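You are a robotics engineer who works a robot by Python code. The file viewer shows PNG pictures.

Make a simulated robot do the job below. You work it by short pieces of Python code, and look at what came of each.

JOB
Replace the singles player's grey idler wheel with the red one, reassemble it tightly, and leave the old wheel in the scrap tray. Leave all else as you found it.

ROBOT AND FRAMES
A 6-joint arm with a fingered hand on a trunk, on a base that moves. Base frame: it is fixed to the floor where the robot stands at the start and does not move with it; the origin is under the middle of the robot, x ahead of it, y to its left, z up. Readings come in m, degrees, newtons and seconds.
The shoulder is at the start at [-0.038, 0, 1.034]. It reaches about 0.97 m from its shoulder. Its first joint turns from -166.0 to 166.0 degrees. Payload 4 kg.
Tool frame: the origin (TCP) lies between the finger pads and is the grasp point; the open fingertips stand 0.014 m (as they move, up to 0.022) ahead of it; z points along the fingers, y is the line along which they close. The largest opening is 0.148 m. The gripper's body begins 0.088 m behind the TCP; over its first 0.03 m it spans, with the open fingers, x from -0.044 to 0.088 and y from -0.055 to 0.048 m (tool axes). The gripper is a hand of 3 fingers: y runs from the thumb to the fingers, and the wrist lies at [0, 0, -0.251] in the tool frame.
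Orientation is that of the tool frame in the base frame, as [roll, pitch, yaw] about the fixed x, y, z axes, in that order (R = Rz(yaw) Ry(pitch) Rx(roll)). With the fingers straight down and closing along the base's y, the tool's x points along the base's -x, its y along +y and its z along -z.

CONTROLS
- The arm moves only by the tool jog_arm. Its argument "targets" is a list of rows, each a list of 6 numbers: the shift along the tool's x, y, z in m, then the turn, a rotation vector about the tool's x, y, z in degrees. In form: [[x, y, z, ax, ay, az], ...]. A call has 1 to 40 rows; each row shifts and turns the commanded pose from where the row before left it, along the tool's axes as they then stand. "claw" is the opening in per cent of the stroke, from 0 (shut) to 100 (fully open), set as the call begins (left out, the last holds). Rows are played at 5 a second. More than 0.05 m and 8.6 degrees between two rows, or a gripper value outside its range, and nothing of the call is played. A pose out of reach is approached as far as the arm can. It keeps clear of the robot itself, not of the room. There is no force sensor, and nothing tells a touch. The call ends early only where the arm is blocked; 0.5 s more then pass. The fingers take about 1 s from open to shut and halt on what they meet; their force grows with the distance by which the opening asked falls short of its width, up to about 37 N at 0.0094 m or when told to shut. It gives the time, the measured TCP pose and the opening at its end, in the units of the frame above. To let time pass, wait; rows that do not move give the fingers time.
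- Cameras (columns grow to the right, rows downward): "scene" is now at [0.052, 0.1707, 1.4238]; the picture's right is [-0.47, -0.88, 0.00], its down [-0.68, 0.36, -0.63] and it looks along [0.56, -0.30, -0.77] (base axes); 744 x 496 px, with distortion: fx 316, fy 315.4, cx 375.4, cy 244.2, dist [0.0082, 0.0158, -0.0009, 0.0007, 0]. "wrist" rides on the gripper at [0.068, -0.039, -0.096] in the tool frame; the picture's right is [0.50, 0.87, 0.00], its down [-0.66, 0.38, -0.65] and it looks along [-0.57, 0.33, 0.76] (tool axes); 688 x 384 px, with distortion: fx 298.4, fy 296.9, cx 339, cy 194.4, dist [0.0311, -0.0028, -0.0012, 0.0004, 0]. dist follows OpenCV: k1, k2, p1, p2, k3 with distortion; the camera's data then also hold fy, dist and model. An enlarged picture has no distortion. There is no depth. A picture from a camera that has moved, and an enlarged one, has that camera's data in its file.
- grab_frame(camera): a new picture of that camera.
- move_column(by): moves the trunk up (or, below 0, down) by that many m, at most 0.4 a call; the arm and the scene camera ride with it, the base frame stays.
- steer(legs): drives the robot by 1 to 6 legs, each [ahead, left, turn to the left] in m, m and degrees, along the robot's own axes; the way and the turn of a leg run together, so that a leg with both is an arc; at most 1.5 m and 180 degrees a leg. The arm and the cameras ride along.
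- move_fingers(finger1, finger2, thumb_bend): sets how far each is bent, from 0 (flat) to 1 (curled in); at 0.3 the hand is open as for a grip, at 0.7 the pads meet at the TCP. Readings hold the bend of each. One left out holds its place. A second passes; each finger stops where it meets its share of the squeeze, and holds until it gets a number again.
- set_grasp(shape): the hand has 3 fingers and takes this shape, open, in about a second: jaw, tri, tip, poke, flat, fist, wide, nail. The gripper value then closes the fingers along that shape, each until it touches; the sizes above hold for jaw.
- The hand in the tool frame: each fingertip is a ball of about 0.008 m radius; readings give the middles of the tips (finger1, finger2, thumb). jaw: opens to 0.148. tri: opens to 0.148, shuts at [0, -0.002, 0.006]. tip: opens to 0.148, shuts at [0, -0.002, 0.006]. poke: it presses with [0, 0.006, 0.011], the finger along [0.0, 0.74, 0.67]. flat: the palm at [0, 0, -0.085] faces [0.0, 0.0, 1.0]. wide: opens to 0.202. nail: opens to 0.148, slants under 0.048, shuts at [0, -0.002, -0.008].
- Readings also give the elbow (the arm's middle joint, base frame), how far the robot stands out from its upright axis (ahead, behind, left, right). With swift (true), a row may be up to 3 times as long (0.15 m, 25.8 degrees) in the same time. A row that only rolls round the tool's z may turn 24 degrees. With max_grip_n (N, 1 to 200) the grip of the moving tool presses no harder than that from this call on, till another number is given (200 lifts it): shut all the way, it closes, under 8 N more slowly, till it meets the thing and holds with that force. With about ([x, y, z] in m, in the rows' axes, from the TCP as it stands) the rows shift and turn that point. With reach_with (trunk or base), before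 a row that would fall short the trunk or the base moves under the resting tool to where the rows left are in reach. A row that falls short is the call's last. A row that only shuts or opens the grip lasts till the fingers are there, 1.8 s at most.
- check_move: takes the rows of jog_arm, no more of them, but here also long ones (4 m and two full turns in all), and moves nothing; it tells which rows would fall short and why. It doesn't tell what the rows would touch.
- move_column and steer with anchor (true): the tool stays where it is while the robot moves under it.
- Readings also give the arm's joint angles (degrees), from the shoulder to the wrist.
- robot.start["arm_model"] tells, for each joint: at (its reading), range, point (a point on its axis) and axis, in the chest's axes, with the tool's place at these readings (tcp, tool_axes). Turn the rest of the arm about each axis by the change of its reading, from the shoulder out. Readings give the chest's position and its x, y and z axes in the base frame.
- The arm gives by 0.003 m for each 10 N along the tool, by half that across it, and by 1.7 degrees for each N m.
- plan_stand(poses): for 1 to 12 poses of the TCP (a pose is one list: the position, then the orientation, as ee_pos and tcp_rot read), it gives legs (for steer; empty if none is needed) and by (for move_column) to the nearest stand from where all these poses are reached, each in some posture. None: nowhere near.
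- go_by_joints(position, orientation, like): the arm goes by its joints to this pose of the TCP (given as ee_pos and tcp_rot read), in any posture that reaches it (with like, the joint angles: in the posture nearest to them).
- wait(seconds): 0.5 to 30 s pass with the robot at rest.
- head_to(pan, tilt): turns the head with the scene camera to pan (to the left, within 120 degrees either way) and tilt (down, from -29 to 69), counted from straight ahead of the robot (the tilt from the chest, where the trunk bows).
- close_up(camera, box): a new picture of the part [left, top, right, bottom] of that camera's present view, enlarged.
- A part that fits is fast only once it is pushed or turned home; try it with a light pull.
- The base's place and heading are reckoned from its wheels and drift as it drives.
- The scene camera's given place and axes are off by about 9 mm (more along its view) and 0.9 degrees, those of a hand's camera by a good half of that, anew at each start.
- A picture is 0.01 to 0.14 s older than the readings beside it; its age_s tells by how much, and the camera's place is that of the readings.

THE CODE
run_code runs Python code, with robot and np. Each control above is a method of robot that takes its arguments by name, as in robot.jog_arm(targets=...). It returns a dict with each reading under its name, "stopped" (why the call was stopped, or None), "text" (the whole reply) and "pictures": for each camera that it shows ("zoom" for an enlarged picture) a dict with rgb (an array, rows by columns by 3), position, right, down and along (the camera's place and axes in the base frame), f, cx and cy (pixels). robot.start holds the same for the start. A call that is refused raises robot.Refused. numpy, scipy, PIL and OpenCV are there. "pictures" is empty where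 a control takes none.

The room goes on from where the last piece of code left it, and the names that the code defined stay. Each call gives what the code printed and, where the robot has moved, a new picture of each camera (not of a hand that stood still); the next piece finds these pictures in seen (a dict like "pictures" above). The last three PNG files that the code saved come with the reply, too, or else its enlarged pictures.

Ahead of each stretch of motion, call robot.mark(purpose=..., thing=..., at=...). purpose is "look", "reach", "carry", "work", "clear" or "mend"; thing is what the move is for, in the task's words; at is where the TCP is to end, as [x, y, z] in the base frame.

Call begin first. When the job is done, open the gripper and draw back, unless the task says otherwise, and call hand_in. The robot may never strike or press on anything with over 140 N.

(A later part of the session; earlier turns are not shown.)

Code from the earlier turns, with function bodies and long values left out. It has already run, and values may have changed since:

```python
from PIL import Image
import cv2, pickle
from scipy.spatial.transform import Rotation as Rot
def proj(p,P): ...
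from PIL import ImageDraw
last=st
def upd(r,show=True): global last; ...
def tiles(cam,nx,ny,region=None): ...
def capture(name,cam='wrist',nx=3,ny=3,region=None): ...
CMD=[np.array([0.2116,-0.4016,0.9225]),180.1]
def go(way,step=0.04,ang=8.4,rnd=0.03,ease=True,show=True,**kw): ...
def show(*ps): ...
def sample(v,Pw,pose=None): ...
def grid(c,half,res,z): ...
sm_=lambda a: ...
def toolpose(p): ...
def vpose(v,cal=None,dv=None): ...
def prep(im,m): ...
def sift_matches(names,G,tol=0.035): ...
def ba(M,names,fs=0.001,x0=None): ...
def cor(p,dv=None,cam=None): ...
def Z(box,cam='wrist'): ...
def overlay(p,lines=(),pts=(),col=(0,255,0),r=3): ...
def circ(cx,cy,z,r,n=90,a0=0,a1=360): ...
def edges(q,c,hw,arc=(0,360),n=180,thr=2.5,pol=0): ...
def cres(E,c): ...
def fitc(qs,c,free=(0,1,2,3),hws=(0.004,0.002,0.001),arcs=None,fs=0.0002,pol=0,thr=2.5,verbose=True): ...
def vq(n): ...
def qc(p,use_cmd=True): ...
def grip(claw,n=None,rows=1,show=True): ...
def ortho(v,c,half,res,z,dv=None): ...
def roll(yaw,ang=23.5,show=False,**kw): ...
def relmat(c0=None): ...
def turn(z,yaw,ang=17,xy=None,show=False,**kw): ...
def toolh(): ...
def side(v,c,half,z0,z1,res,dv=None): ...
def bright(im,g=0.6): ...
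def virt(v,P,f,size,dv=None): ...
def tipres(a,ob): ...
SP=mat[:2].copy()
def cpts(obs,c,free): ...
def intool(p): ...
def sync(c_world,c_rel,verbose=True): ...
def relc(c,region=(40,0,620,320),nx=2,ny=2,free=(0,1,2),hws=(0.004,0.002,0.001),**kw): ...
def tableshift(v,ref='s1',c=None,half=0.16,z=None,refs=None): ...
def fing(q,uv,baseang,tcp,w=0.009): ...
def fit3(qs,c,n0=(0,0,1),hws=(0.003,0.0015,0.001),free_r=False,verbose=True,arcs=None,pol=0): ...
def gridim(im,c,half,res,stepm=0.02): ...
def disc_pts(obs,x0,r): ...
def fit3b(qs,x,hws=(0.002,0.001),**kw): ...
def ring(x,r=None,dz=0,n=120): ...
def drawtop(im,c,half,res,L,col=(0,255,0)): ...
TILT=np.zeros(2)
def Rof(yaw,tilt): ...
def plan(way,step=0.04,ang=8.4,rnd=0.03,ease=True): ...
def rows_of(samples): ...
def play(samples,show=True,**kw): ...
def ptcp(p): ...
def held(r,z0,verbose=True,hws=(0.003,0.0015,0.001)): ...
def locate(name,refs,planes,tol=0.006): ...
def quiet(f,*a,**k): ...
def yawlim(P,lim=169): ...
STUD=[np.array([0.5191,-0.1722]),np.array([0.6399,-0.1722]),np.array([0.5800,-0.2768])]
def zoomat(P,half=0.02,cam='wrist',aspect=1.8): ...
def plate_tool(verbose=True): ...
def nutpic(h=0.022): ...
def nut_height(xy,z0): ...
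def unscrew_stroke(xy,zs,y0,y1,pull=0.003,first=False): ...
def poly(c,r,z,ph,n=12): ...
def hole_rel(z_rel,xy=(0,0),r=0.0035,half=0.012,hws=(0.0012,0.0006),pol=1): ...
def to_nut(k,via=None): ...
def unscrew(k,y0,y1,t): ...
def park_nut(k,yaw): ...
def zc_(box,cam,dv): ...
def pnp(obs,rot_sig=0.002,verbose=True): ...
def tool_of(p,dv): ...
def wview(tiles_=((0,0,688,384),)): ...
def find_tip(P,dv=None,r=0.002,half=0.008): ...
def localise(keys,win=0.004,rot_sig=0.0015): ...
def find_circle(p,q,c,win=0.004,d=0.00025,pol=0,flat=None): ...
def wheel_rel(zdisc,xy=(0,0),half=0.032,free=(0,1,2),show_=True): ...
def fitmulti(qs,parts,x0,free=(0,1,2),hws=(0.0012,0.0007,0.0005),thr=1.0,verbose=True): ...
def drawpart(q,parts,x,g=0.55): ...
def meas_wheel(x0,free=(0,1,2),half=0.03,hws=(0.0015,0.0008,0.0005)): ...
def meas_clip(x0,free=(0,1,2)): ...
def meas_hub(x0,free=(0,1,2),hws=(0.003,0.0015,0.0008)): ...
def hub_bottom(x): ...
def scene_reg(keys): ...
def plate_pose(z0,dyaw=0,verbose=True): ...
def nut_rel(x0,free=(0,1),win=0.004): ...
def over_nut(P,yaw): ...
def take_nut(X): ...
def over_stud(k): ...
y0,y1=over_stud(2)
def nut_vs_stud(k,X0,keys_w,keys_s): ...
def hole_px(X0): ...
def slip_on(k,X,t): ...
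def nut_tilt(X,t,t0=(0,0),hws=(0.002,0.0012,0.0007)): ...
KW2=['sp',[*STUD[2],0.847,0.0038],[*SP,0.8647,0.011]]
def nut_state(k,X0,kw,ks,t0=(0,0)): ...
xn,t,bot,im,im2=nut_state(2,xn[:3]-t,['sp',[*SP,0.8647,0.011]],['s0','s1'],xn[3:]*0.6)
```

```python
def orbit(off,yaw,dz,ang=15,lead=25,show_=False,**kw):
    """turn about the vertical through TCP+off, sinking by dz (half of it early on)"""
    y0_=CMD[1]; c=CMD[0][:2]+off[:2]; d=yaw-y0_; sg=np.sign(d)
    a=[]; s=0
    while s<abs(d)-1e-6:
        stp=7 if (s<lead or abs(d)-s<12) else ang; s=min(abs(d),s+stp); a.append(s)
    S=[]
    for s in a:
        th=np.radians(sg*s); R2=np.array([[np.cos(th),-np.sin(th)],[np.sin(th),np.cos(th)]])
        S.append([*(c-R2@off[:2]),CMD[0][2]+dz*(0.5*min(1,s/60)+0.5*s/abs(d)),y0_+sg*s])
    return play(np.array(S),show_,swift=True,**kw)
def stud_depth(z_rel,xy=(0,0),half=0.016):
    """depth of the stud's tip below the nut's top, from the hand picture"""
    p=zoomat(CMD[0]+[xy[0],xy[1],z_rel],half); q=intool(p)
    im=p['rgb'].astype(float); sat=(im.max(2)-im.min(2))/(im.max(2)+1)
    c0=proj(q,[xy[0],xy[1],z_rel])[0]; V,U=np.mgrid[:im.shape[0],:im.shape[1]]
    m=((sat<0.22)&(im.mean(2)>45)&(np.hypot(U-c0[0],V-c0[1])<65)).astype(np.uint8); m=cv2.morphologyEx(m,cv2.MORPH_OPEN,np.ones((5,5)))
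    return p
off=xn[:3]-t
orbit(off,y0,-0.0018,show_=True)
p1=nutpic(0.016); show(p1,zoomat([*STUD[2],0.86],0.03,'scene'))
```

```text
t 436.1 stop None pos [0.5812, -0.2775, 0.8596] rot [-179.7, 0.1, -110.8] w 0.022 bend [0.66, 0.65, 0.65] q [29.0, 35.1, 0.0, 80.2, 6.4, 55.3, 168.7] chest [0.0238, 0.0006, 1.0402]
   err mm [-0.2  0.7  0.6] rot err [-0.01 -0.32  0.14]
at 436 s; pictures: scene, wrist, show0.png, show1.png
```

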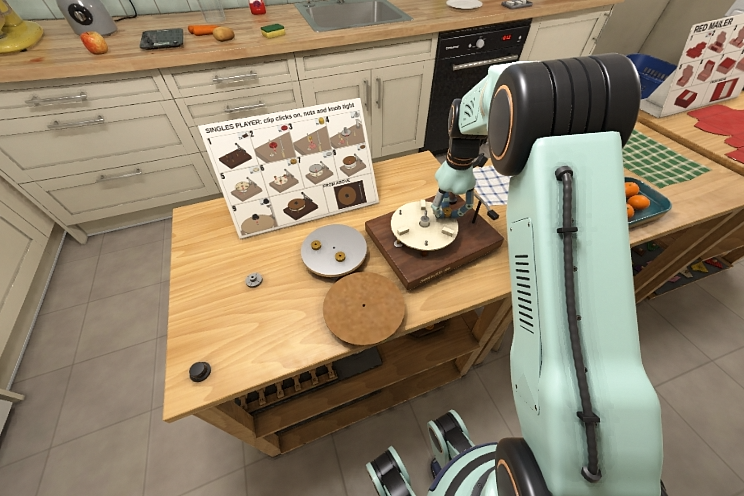

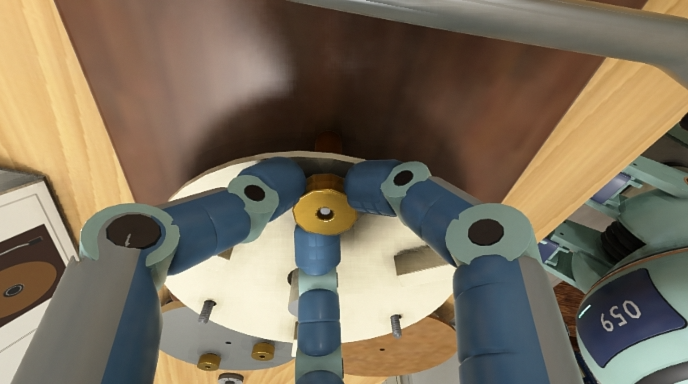

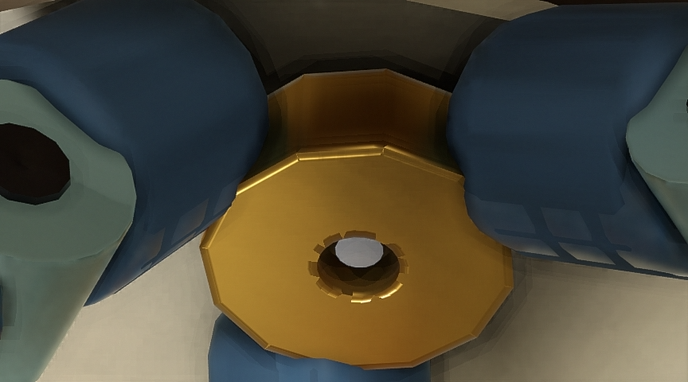

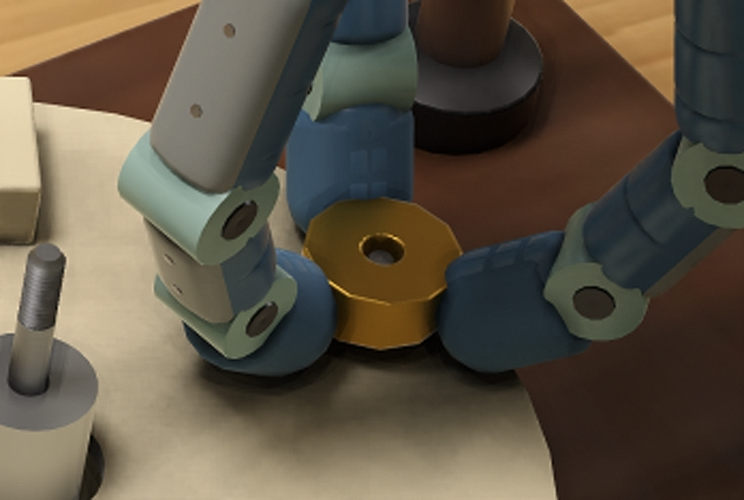

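```python
def rewind(k,yaw,z,xy):
    go([(*xy,z,CMD[1])],claw=27,show=False); roll(yaw)
def centre_check(ztop,kw):
    t,dv,im=quiet(localise,kw,rot_sig=0.001); X,p=hole_px(np.r_[0,0,ztop-t[2]]); print('tool',np.round(t*1000,2),'hole rel',np.round(X*1000,2)); return t,X,p
cxy=STUD[2]-[0.0003,0.0008]
rewind(2,y1,0.8628,cxy)
t,X,p=centre_check(0.862,['sp',[*SP,0.8647,0.011]])
show(p)
```

```text
tool [ 580.3  -275.79  861.86] hole rel [-0.43 -1.13  0.14]
at 441 s; pictures: scene, wrist, show0.png
```

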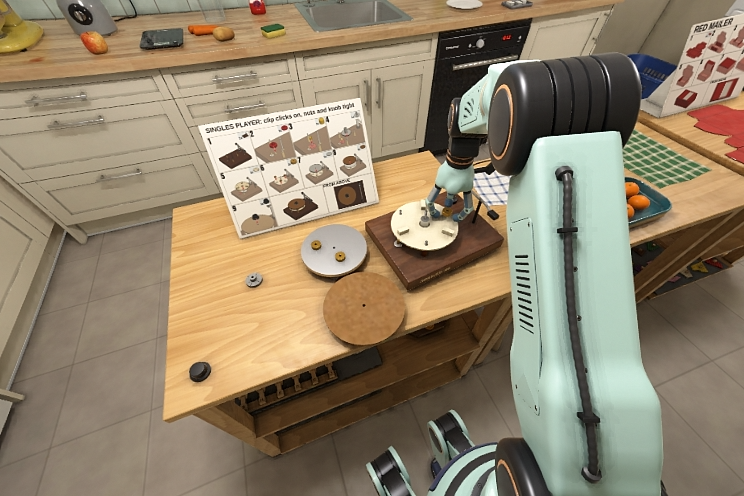

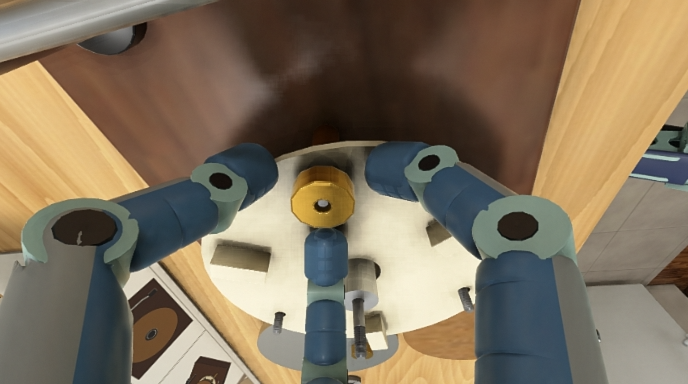

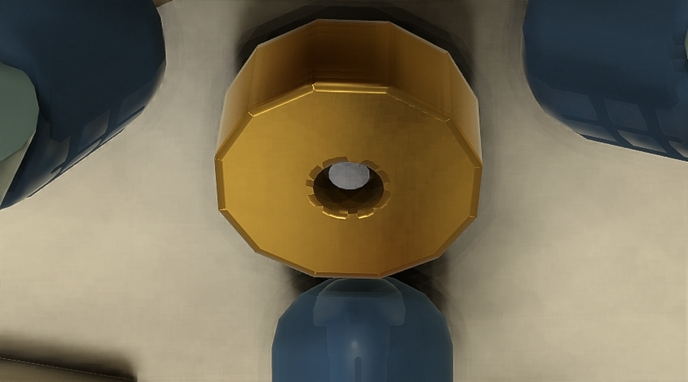

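```python
def phase(z_rel,R=0.013,dzs=(-0.0004,-0.0097),hole=True,xy=(0,0)):
    """angle of the 12-sided nut in the tool (mod 30 deg), and a picture"""
    if hole: X,_=hole_px(np.r_[xy[0],xy[1],z_rel])
    else: X=np.r_[xy[0],xy[1],z_rel]
    p=zoomat(CMD[0]+X+[0,0,-0.003],0.019); q=intool(p); az=np.degrees(np.arctan2(*(q['position']-X)[1::-1]))
    g=np.log(cv2.GaussianBlur(p['rgb'].astype(np.float32),(0,0),1.2)+20)
    G=np.sqrt(sum(cv2.Sobel(g[...,k],cv2.CV_32F,1,0)**2+cv2.Sobel(g[...,k],cv2.CV_32F,0,1)**2 for k in range(3))); G=cv2.GaussianBlur(np.minimum(G,0.9),(0,0),0.8)
    def pts(ph,dz,arcs):
        a=np.concatenate([np.arange(a0,a1,1.5) for a0,a1 in arcs]); r=R*np.cos(np.radians(15))/np.cos(np.radians((a-ph)%30-15)); t=np.radians(a+az)
        return proj(q,np.stack([X[0]+r*np.cos(t),X[1]+r*np.sin(t),np.full(len(a),X[2]+dz)],1))
    sh=np.array([(u,v) for u in np.arange(-5,5.1,1) for v in np.arange(-7,7.1,1)]); best=(-1,)
    for ph in np.arange(0,30,0.5):
        tot=0;S=[]
        for P in (pts(ph,dzs[0],[(-32,32),(92,152),(208,268)]),pts(ph,dzs[1],[(-32,32)])):
            xy_=(sh[:,None]+P[None]).astype(np.float32); v=cv2.remap(G,xy_[...,0],xy_[...,1],cv2.INTER_LINEAR).mean(1); tot+=v.max(); S.append(P+sh[v.argmax()])
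        if tot>best[0]: best=(tot,ph,S)
    im=Image.fromarray(bright(p['rgb'],0.8));d=ImageDraw.Draw(im)
    for P in best[2]:
        for u,v in P: d.point((u,v),fill=(0,255,0))
    return best[1],np.array(im)[:,170:520]
def close_at(dxy,n):
    return go([(CMD[0][0]+dxy[0],CMD[0][1]+dxy[1],CMD[0][2],CMD[1])],claw=0,max_grip_n=n,show=False), grip(0,n,show=False)
cxy=cxy+[-0.0003,-0.0008]
go([(*cxy,CMD[0][2],CMD[1])],show=False); grip(0,12,show=False)
a=[phase(0.0)]; orbit(np.zeros(2),y0,-0.0008); a.append(phase(0.0))
rewind(2,y1,0.8622,cxy); grip(0,12,show=False)
a.append(phase(-0.001)); orbit(np.zeros(2),y0,-0.0006,show_=True); a.append(phase(-0.001))
print([x[0] for x in a]); show(np.hstack([x[1] for x in a]))
```

```text
t 459.9 stop None pos [0.5808, -0.2771, 0.862] rot [-179.8, 0.2, -111.3] w 0.0216 bend [0.65, 0.65, 0.64] q [29.0, 34.8, 0.0, 80.4, 6.5, 55.4, 169.1] chest [0.0242, 0.0011, 1.0402]
   err mm [1.4 1.3 0.4] rot err [ 0.11 -0.26 -0.36]
[np.float64(16.5), np.float64(16.5), np.float64(8.5), np.float64(10.5)]
at 460 s; pictures: scene, wrist, show0.png
```

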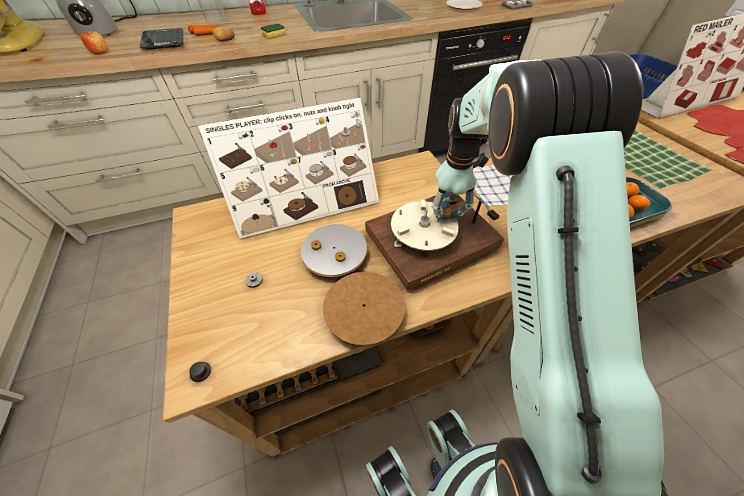

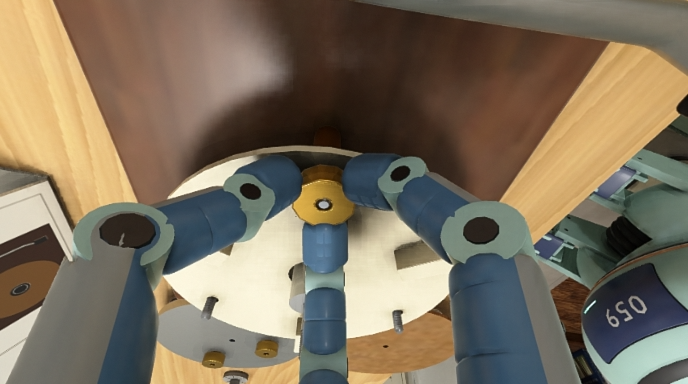

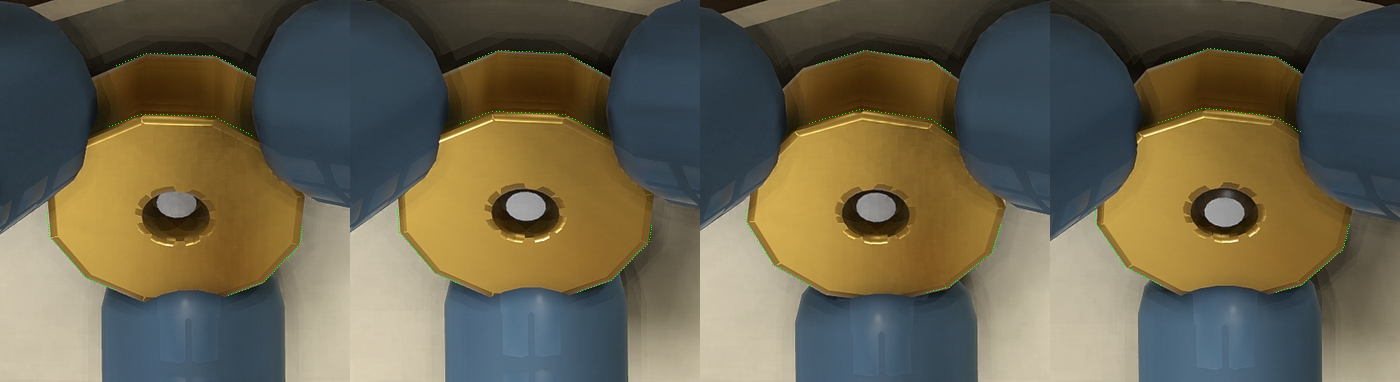

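```python
import inspect
print(CMD,TILT,cxy,y0,y1)
print(last['text'][:1500])
show(Z([0,0,744,496],'scene'))
```

```text
[array([ 0.5794, -0.2784,  0.8616]), -110.93567649209109] [0. 0.] [ 0.5794 -0.2784] -110.9356764920911 227.0643235079089
time: 459.9
ee_pos: [0.5808, -0.2771, 0.862]
tcp_rot: [-179.8, 0.2, -111.3]
gripper_width: 0.0216
shape: tri
bend: [0.65, 0.65, 0.64]
fingertips: [[0.0156, 0.0093, 0.0048], [-0.0153, 0.0089, 0.0056], [-0.0004, -0.0175, 0.0049]]
joint angles: [29.0, 34.8, 0.0, 80.4, 6.5, 55.4, 169.1]
elbow: [0.3166, -0.1186, 1.2728]
joints allow a turn about the tool's z of: [0.0, -340.0]
trunk travel left (down, up): [-0.185, 0.132]
robot x, y, heading: [0.0919, -0.0007, 0.2]
stands out: [0.55, 0.311, 0.357, 0.385]
chest position: [0.0242, 0.0011, 1.0402]
chest axes: [[0.9828, 0.0022, -0.1844], [-0.0023, 1.0, -0.0002], [0.1844, 0.0006, 0.9828]]
head pan, tilt: [-27.8, 50.7]
at 460 s; pictures: show0.png
```

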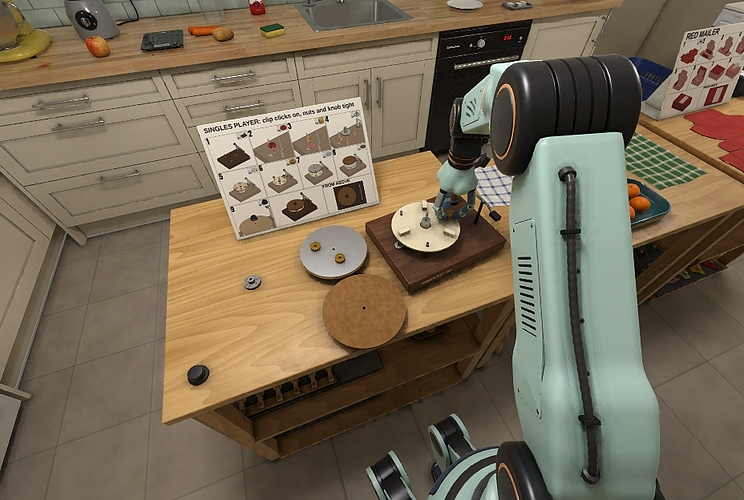

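```python
show(nutpic(0.022), zoomat([*STUD[2],0.855],0.04,'scene'), Z([200,100,380,220],'scene'))
```

```text
at 460 s; pictures: show0.png, show1.png, show2.png
```

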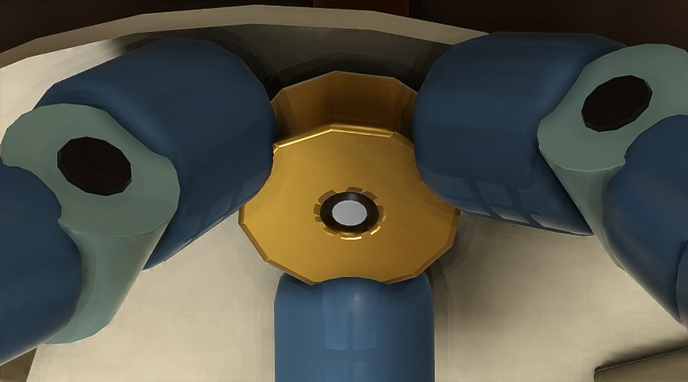

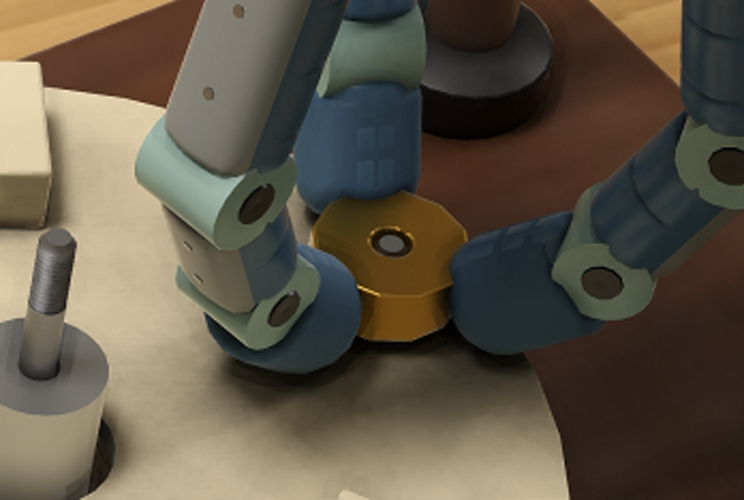

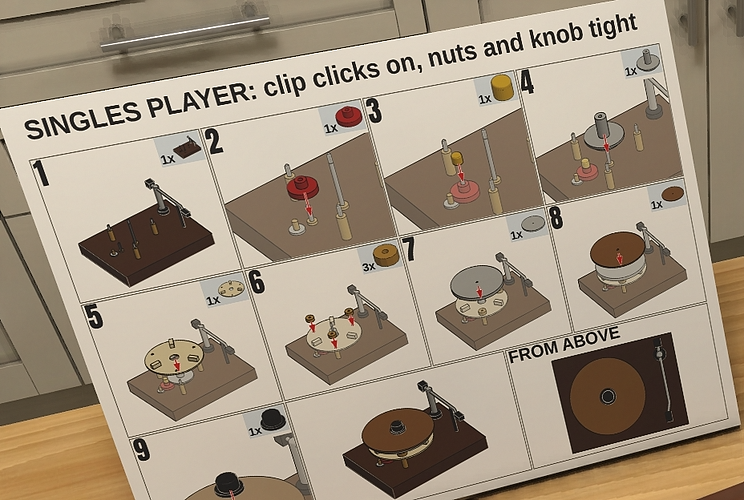

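```python
robot.mark(purpose='work',thing='nut',at=[float(cxy[0]),float(cxy[1]),0.8615])
rewind(2,y0+175,0.8616,cxy)
grip(0,14)
pa,ia=phase(-0.0015); print(pa)
r=turn(0.8614,y0+100,ang=12,show=True)
pb,ib=phase(-0.0015); print(pb)
show(np.hstack([ia,ib]),zoomat([*STUD[2],0.855],0.04,'scene'))
```

```text
t 464.3 stop None pos [0.5785, -0.2776, 0.8612] rot [180.0, 0.0, 63.9] w 0.0233 bend [0.65, 0.65, 0.63] q [28.9, 34.9, 0.0, 80.3, 6.2, 55.6, -5.9] chest [0.024, 0.0007, 1.0402]
   tips [[0.0162, 0.0085, 0.0048], [-0.0151, 0.0081, 0.0055], [0.0, -0.0182, 0.0047]] err mm [-0.9  0.8 -0.4]
15.0
t 466.4 stop None pos [0.579, -0.2766, 0.8599] rot [-179.7, 0.1, -10.7] w 0.023 bend [0.65, 0.66, 0.64] q [29.0, 34.9, 0.0, 80.2, 6.4, 55.9, 68.7] chest [0.024, 0.0008, 1.0402]
   err mm [-0.4  1.8 -1.5] rot err [0.31 0.04 0.24]
15.5
at 466 s; pictures: scene, wrist, show0.png, show1.png
```

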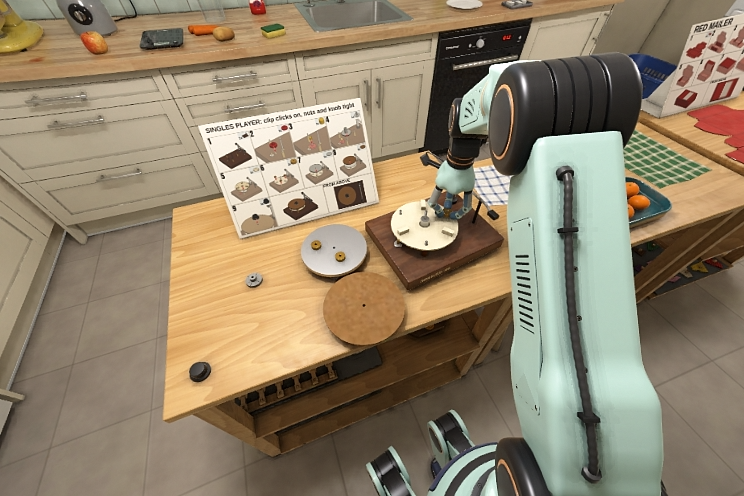

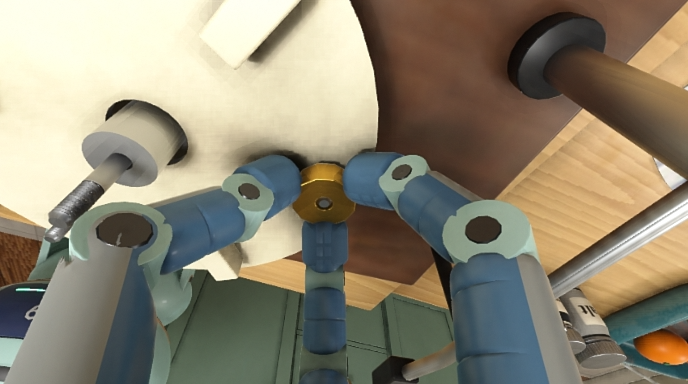

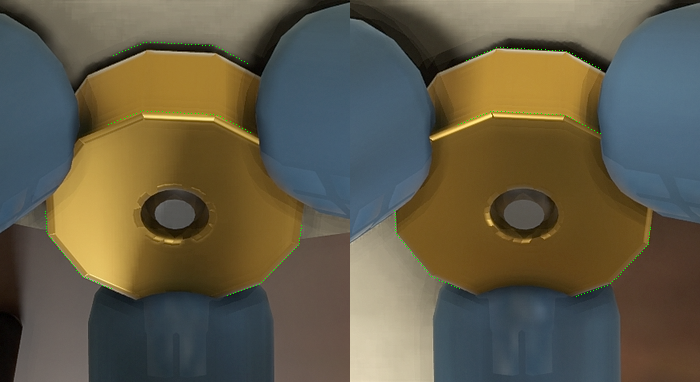

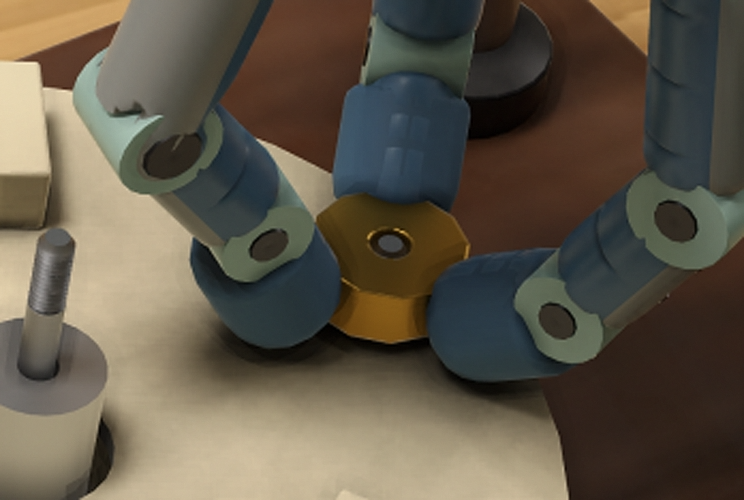

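```python
r=turn(0.8616,CMD[1]-45,ang=10,show=True)
pc,ic=phase(-0.0005); print(pc)
show(np.hstack([ib,ic]),zoomat([*STUD[2],0.855],0.04,'scene'))
```

```text
t 468.5 stop None pos [0.5805, -0.2764, 0.8605] rot [-179.8, 0.0, -55.6] w 0.0226 bend [0.66, 0.65, 0.64] q [28.9, 34.9, 0.0, 80.3, 6.3, 55.6, 113.7] chest [0.0241, 0.0008, 1.0402]
   err mm [ 1.1  2.  -1.1] rot err [ 0.11 -0.17  0.34]
29.0
at 469 s; pictures: scene, wrist, show0.png, show1.png
```

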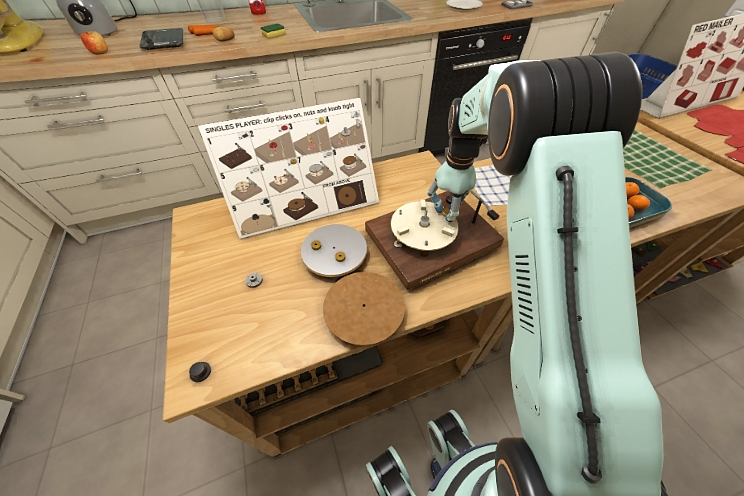

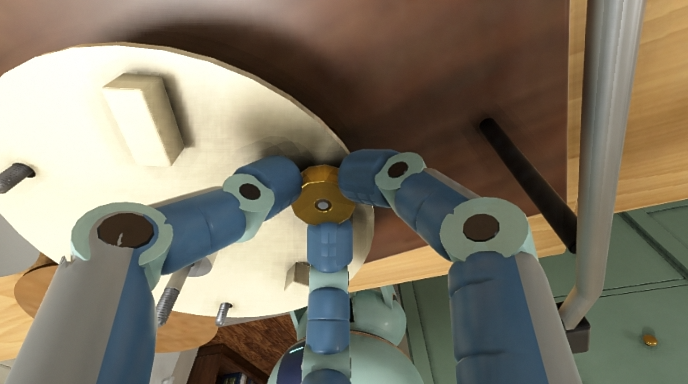

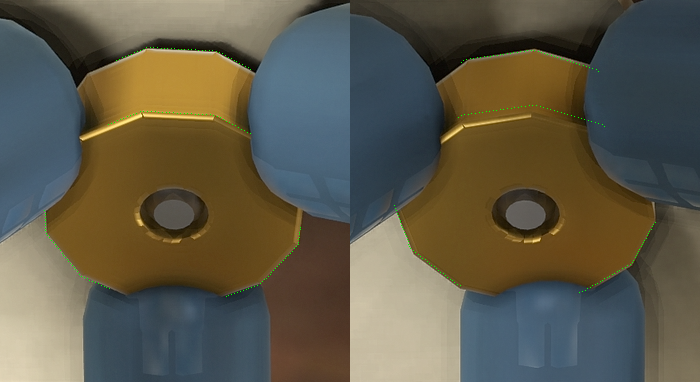

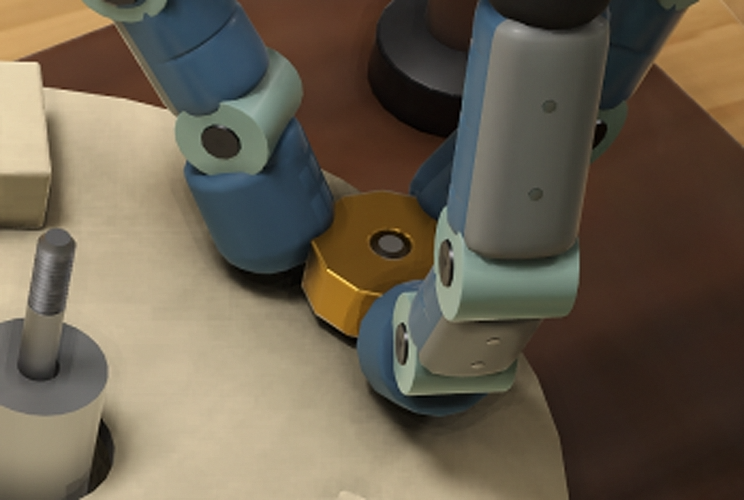

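```python
ref=Z([355,185,515,295],'scene')
r=grip(0,30)
pd,id_=phase(-0.0005); s1=zoomat([*STUD[2],0.855],0.03,'scene')
r=turn(0.8616,CMD[1]-22,ang=6,show=True)
pe,ie=phase(-0.0005); print(pd,pe); s2=zoomat([*STUD[2],0.855],0.03,'scene')
now=Z([355,185,515,295],'scene')
show(np.hstack([id_,ie]),np.hstack([s1['rgb'][:,150:600],s2['rgb'][:,150:600]]),(ref['rgb']//2+now['rgb']//2))
```

```text
t 469.2 stop None pos [0.5807, -0.2768, 0.8599] rot [-179.8, 0.0, -55.6] w 0.0226 bend [0.66, 0.65, 0.64] q [28.9, 34.9, 0.0, 80.2, 6.3, 55.7, 113.7] chest [0.023, -0.0006, 1.0391]
   tips [[0.0148, 0.0072, 0.0037], [-0.0147, 0.0091, 0.0047], [0.0001, -0.0174, 0.0041]] err mm [ 1.3  1.6 -1.7]
t 470.7 stop None pos [0.5804, -0.2773, 0.8599] rot [-180.0, 0.3, -77.3] w 0.0226 bend [0.67, 0.65, 0.64] q [29.0, 35.1, 0.0, 79.9, 6.4, 56.0, 135.3] chest [0.0229, -0.0006, 1.0391]
   err mm [ 1.   1.1 -1.7] rot err [0.29 0.06 0.64]
27.0 28.5
at 471 s; pictures: scene, wrist, show0.png, show1.png, show2.png
```

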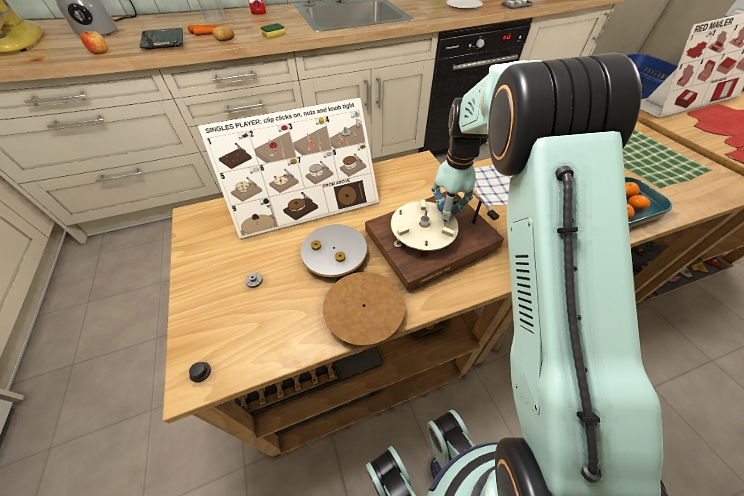

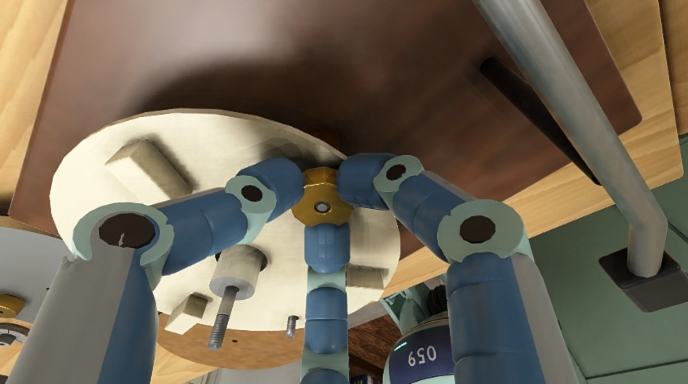

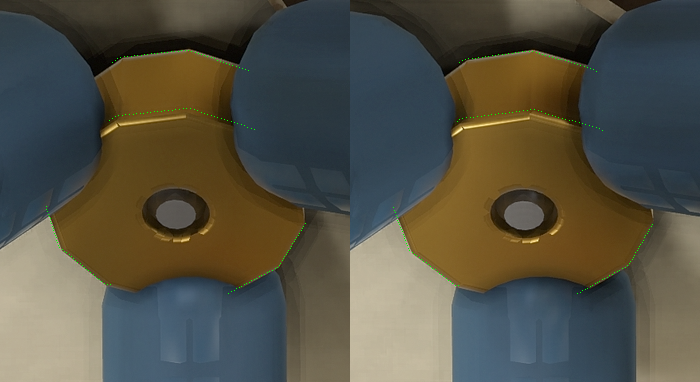

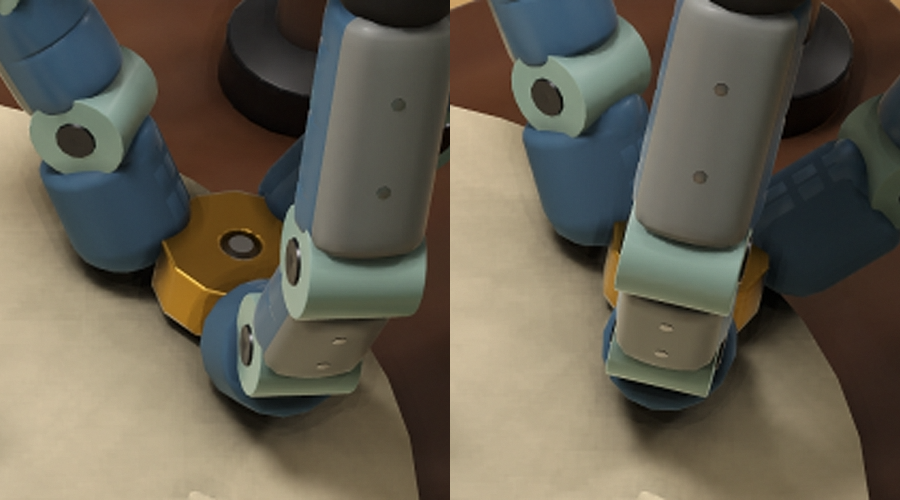

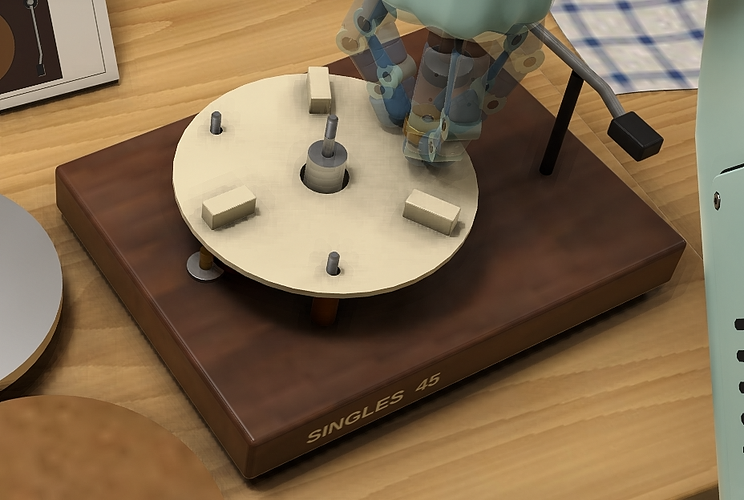

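```python
r=turn(0.8616,CMD[1]-20,ang=6,show=True)
pf,if_=phase(-0.0002); print(pe,pf); s3=zoomat([*STUD[2],0.855],0.03,'scene')
now=Z([355,185,515,295],'scene')
show(np.hstack([ie,if_]),np.hstack([s2['rgb'][:,150:600],s3['rgb'][:,150:600]]),(ref['rgb']//2+now['rgb']//2))
```

```text
t 472.3 stop None pos [0.5807, -0.2782, 0.8604] rot [179.7, 0.1, -97.5] w 0.0226 bend [0.67, 0.65, 0.64] q [29.0, 35.1, 0.0, 79.8, 6.2, 56.1, 155.5] chest [0.0228, -0.0009, 1.0391]
   err mm [ 1.3  0.2 -1.2] rot err [0.14 0.28 0.44]
28.5 4.5
at 472 s; pictures: scene, wrist, show0.png, show1.png, show2.png
```

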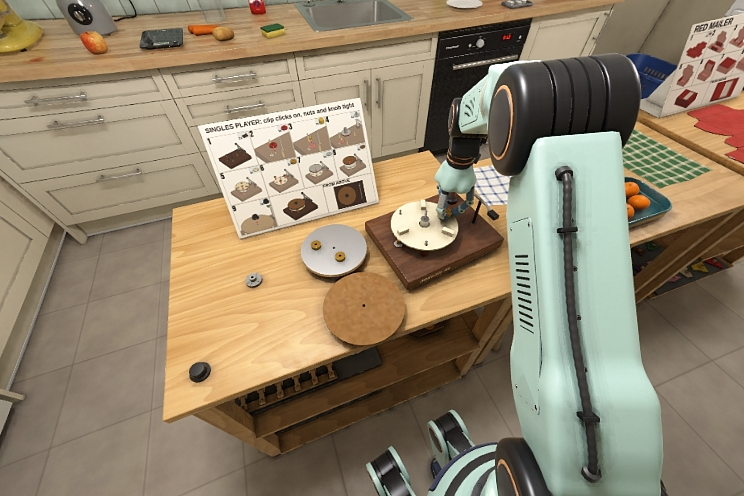

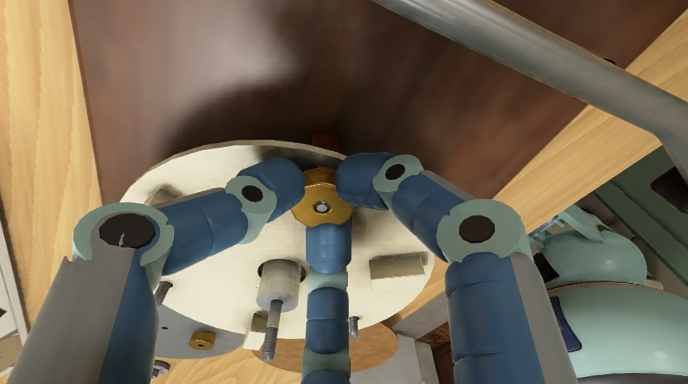

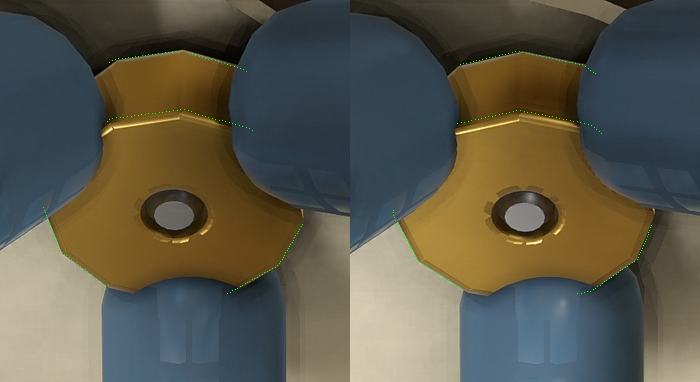

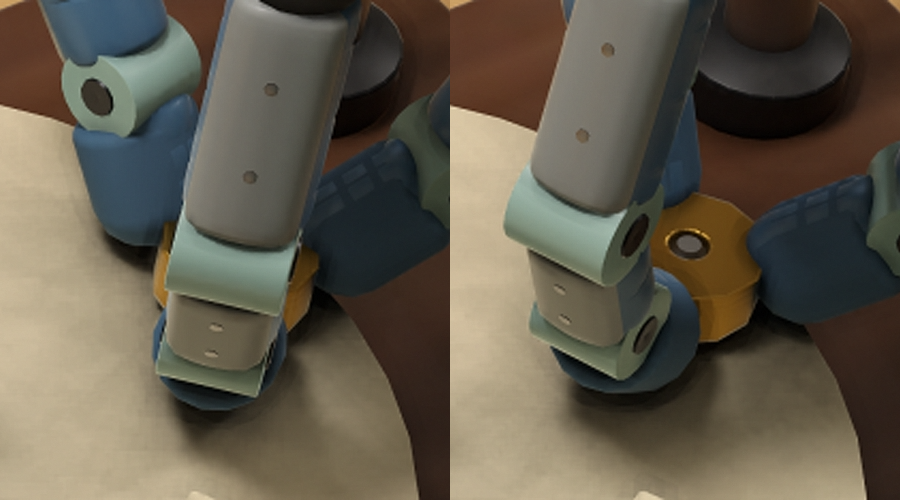

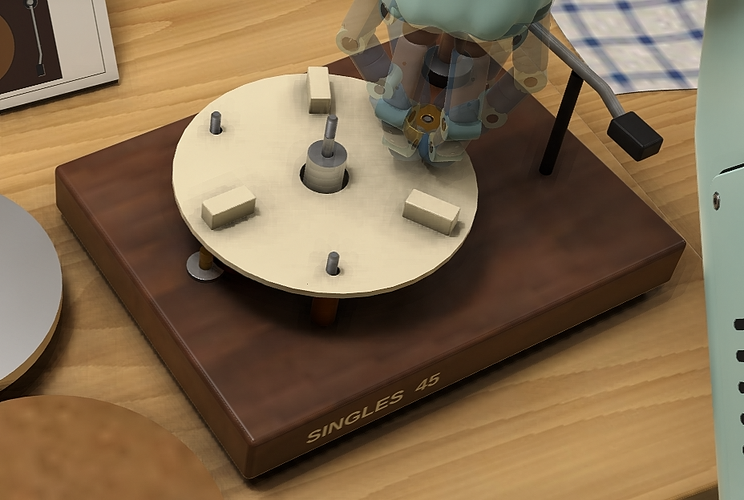

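```python
def phase2(z0,R=0.013):
    """12-gon angle in the tool by a joint fit of place, height and angle"""
    X,_=hole_px(np.r_[0,0,z0]); p=zoomat(CMD[0]+X+[0,0,-0.003],0.019); q=intool(p)
    ray=X-q['position']; az=np.degrees(np.arctan2(*(q['position']-X)[1::-1]))
    g=np.log(cv2.GaussianBlur(p['rgb'].astype(np.float32),(0,0),1.0)+20)
    G=np.sqrt(sum(cv2.Sobel(g[...,k],cv2.CV_32F,1,0)**2+cv2.Sobel(g[...,k],cv2.CV_32F,0,1)**2 for k in range(3))); G=cv2.GaussianBlur(np.minimum(G,0.8),(0,0),0.8)
    def pts(Xc,ph,dz,arcs,R):
        a=np.concatenate([np.arange(a0,a1,1.5) for a0,a1 in arcs]); r=R*np.cos(np.radians(15))/np.cos(np.radians((a-ph)%30-15)); t=np.radians(a+az)
        return proj(q,np.stack([Xc[0]+r*np.cos(t),Xc[1]+r*np.sin(t),np.full(len(a),Xc[2]+dz)],1))
    sh=np.array([(u,v) for u in np.arange(-2,2.1,1) for v in np.arange(-10,10.1,1)]); res=[]
    for ph in np.arange(0,30,0.5):
        tot=0;S=[]
        for dz,arcs,w in ((-0.0004,[(-30,30)],1),(-0.0097,[(-30,30)],1),(-0.0004,[(95,150)],0.6),(-0.0004,[(210,265)],0.6)):
            P=pts(X,ph,dz,arcs,R); s_=sh if w==1 else np.array([(u,v) for u in np.arange(-5,5.1,1) for v in np.arange(-3,3.1,1)])
            xy_=(s_[:,None]+P[None]).astype(np.float32); v=cv2.remap(G,xy_[...,0],xy_[...,1],cv2.INTER_LINEAR).mean(1); tot+=w*v.max(); S.append(P+s_[v.argmax()])
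        res.append((tot,ph,S))
    best=max(res,key=lambda r:r[0])
    im=Image.fromarray(bright(p['rgb'],0.8));d=ImageDraw.Draw(im)
    for P in best[2]:
        for u,v in P: d.point((u,v),fill=(0,255,0))
    return best[1],np.array(im)[:,170:520]
print(phase2(-0.0002)[0])
rewind(2,y0+130,0.862,cxy)
r=grip(0,36)
pa,ia=phase2(-0.0008)
r=turn(0.862,CMD[1]-20,ang=6,show=True)
pb,ib=phase2(-0.0008); print(pa,pb)
now=Z([355,185,515,295],'scene')
show(np.hstack([ia,ib]),(ref['rgb']//2+now['rgb']//2))
```

```text
3.0
t 477.7 stop None pos [0.5798, -0.2774, 0.8605] rot [179.9, 0.1, 19.0] w 0.0204 bend [0.65, 0.66, 0.64] q [28.9, 34.9, 0.0, 80.3, 6.0, 55.7, 39.3] chest [0.0242, -0.0004, 1.0396]
   tips [[0.0145, 0.0089, 0.0057], [-0.0154, 0.0073, 0.0053], [0.0001, -0.0161, 0.0049]] err mm [ 0.4  1.  -1.5]
t 479.3 stop None pos [0.5801, -0.2759, 0.8612] rot [-180.0, 0.3, -1.0] w 0.0203 bend [0.65, 0.67, 0.64] q [28.9, 34.9, 0.0, 80.3, 6.1, 55.9, 59.2] chest [0.024, -0.0002, 1.0396]
   err mm [ 0.7  2.5 -0.8] rot err [ 0.01  0.3  -0.06]
9.0 28.0
at 479 s; pictures: scene, wrist, show0.png, show1.png
```

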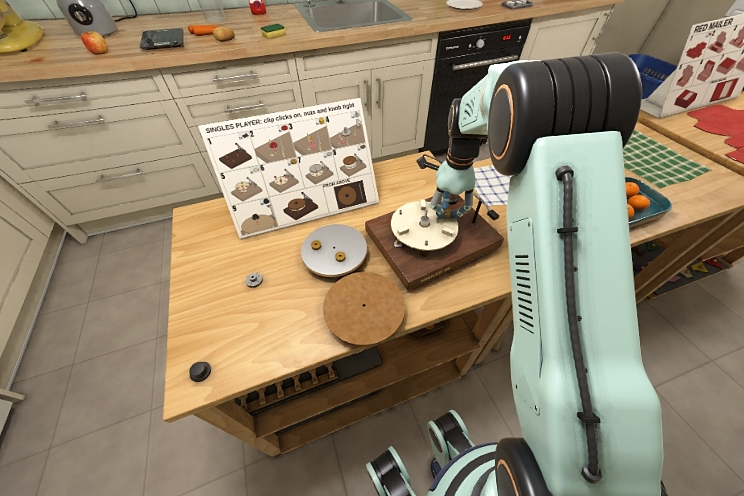

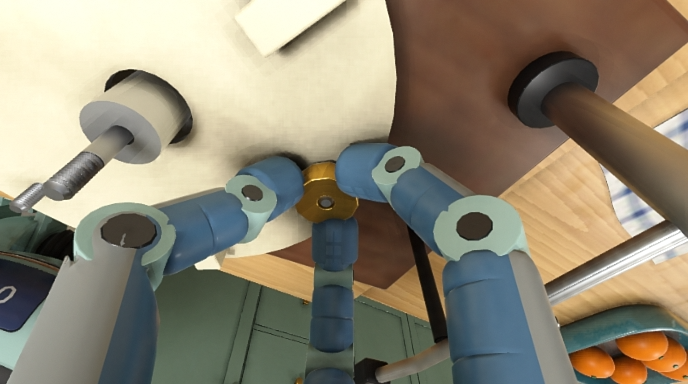

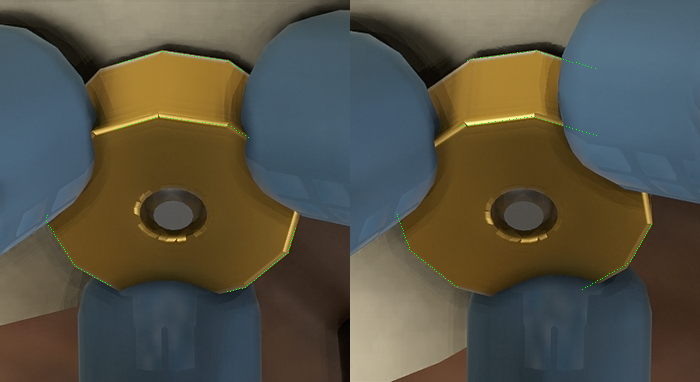

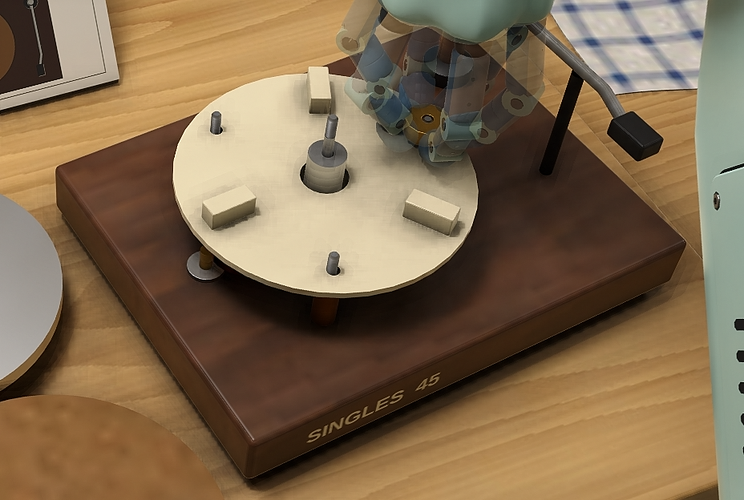

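```python
r=turn(0.862,CMD[1]-20,ang=6,show=True)
pc,ic=phase2(-0.0008); print(pb,pc,'world',(pc+r['tcp_rot'][2])%30)
now=Z([355,185,515,295],'scene')
show(np.hstack([ib,ic]),(ref['rgb']//2+now['rgb']//2))
```

```text
t 481.0 stop None pos [0.5811, -0.2753, 0.8594] rot [179.9, 0.2, -20.1] w 0.0205 bend [0.67, 0.66, 0.64] q [28.8, 35.1, 0.0, 79.9, 6.1, 56.0, 78.5] chest [0.0247, -0.0002, 1.0398]
   err mm [ 1.7  3.1 -2.6] rot err [-0.02  0.22  0.84]
28.0 14.0 world 23.9
at 481 s; pictures: scene, wrist, show0.png, show1.png
```

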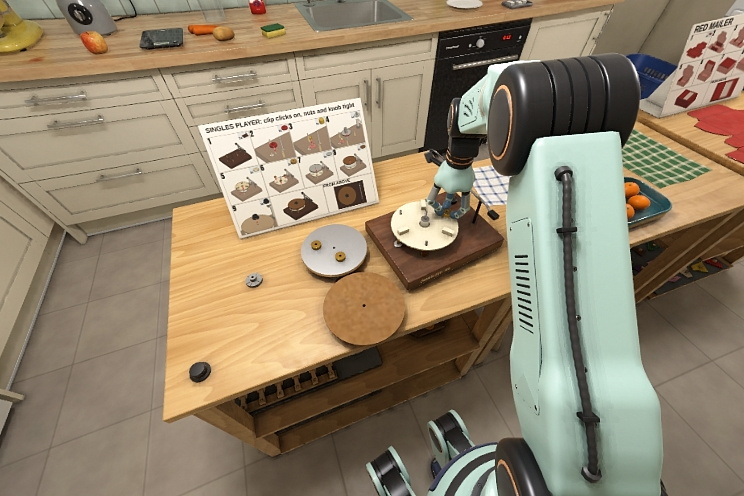

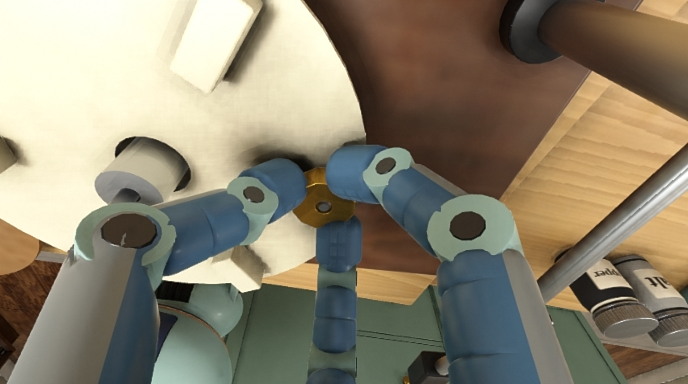

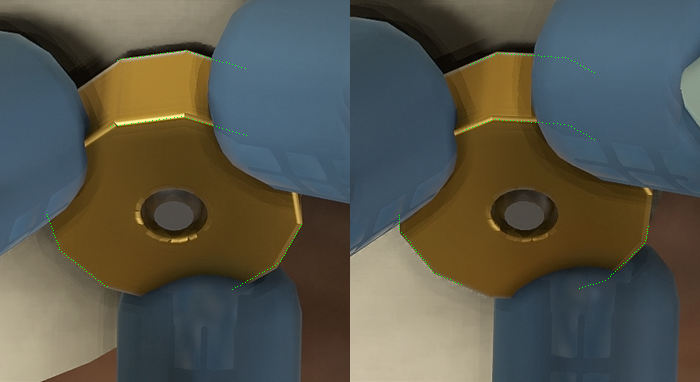

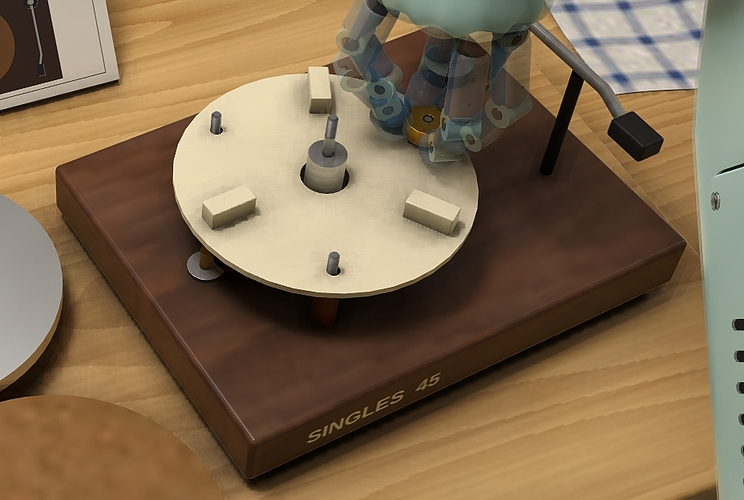

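```python
r=turn(0.8625,CMD[1]-12,ang=5,show=True)
pd,id_=phase2(-0.0003); print(pc,pd,'world',(pd+r['tcp_rot'][2])%30)
now=Z([355,185,515,295],'scene')
show(np.hstack([ic,id_]),(ref['rgb']//2+now['rgb']//2))
```

```text
t 482.5 stop None pos [0.5812, -0.2755, 0.8595] rot [179.8, 0.3, -32.3] w 0.0205 bend [0.67, 0.66, 0.64] q [28.8, 35.1, 0.0, 79.8, 5.9, 56.1, 90.7] chest [0.0247, -0.0003, 1.0398]
   err mm [ 1.8  2.9 -3. ] rot err [-0.01  0.36  0.64]
14.0 18.0 world 15.700000000000003
at 482 s; pictures: scene, wrist, show0.png, show1.png
```

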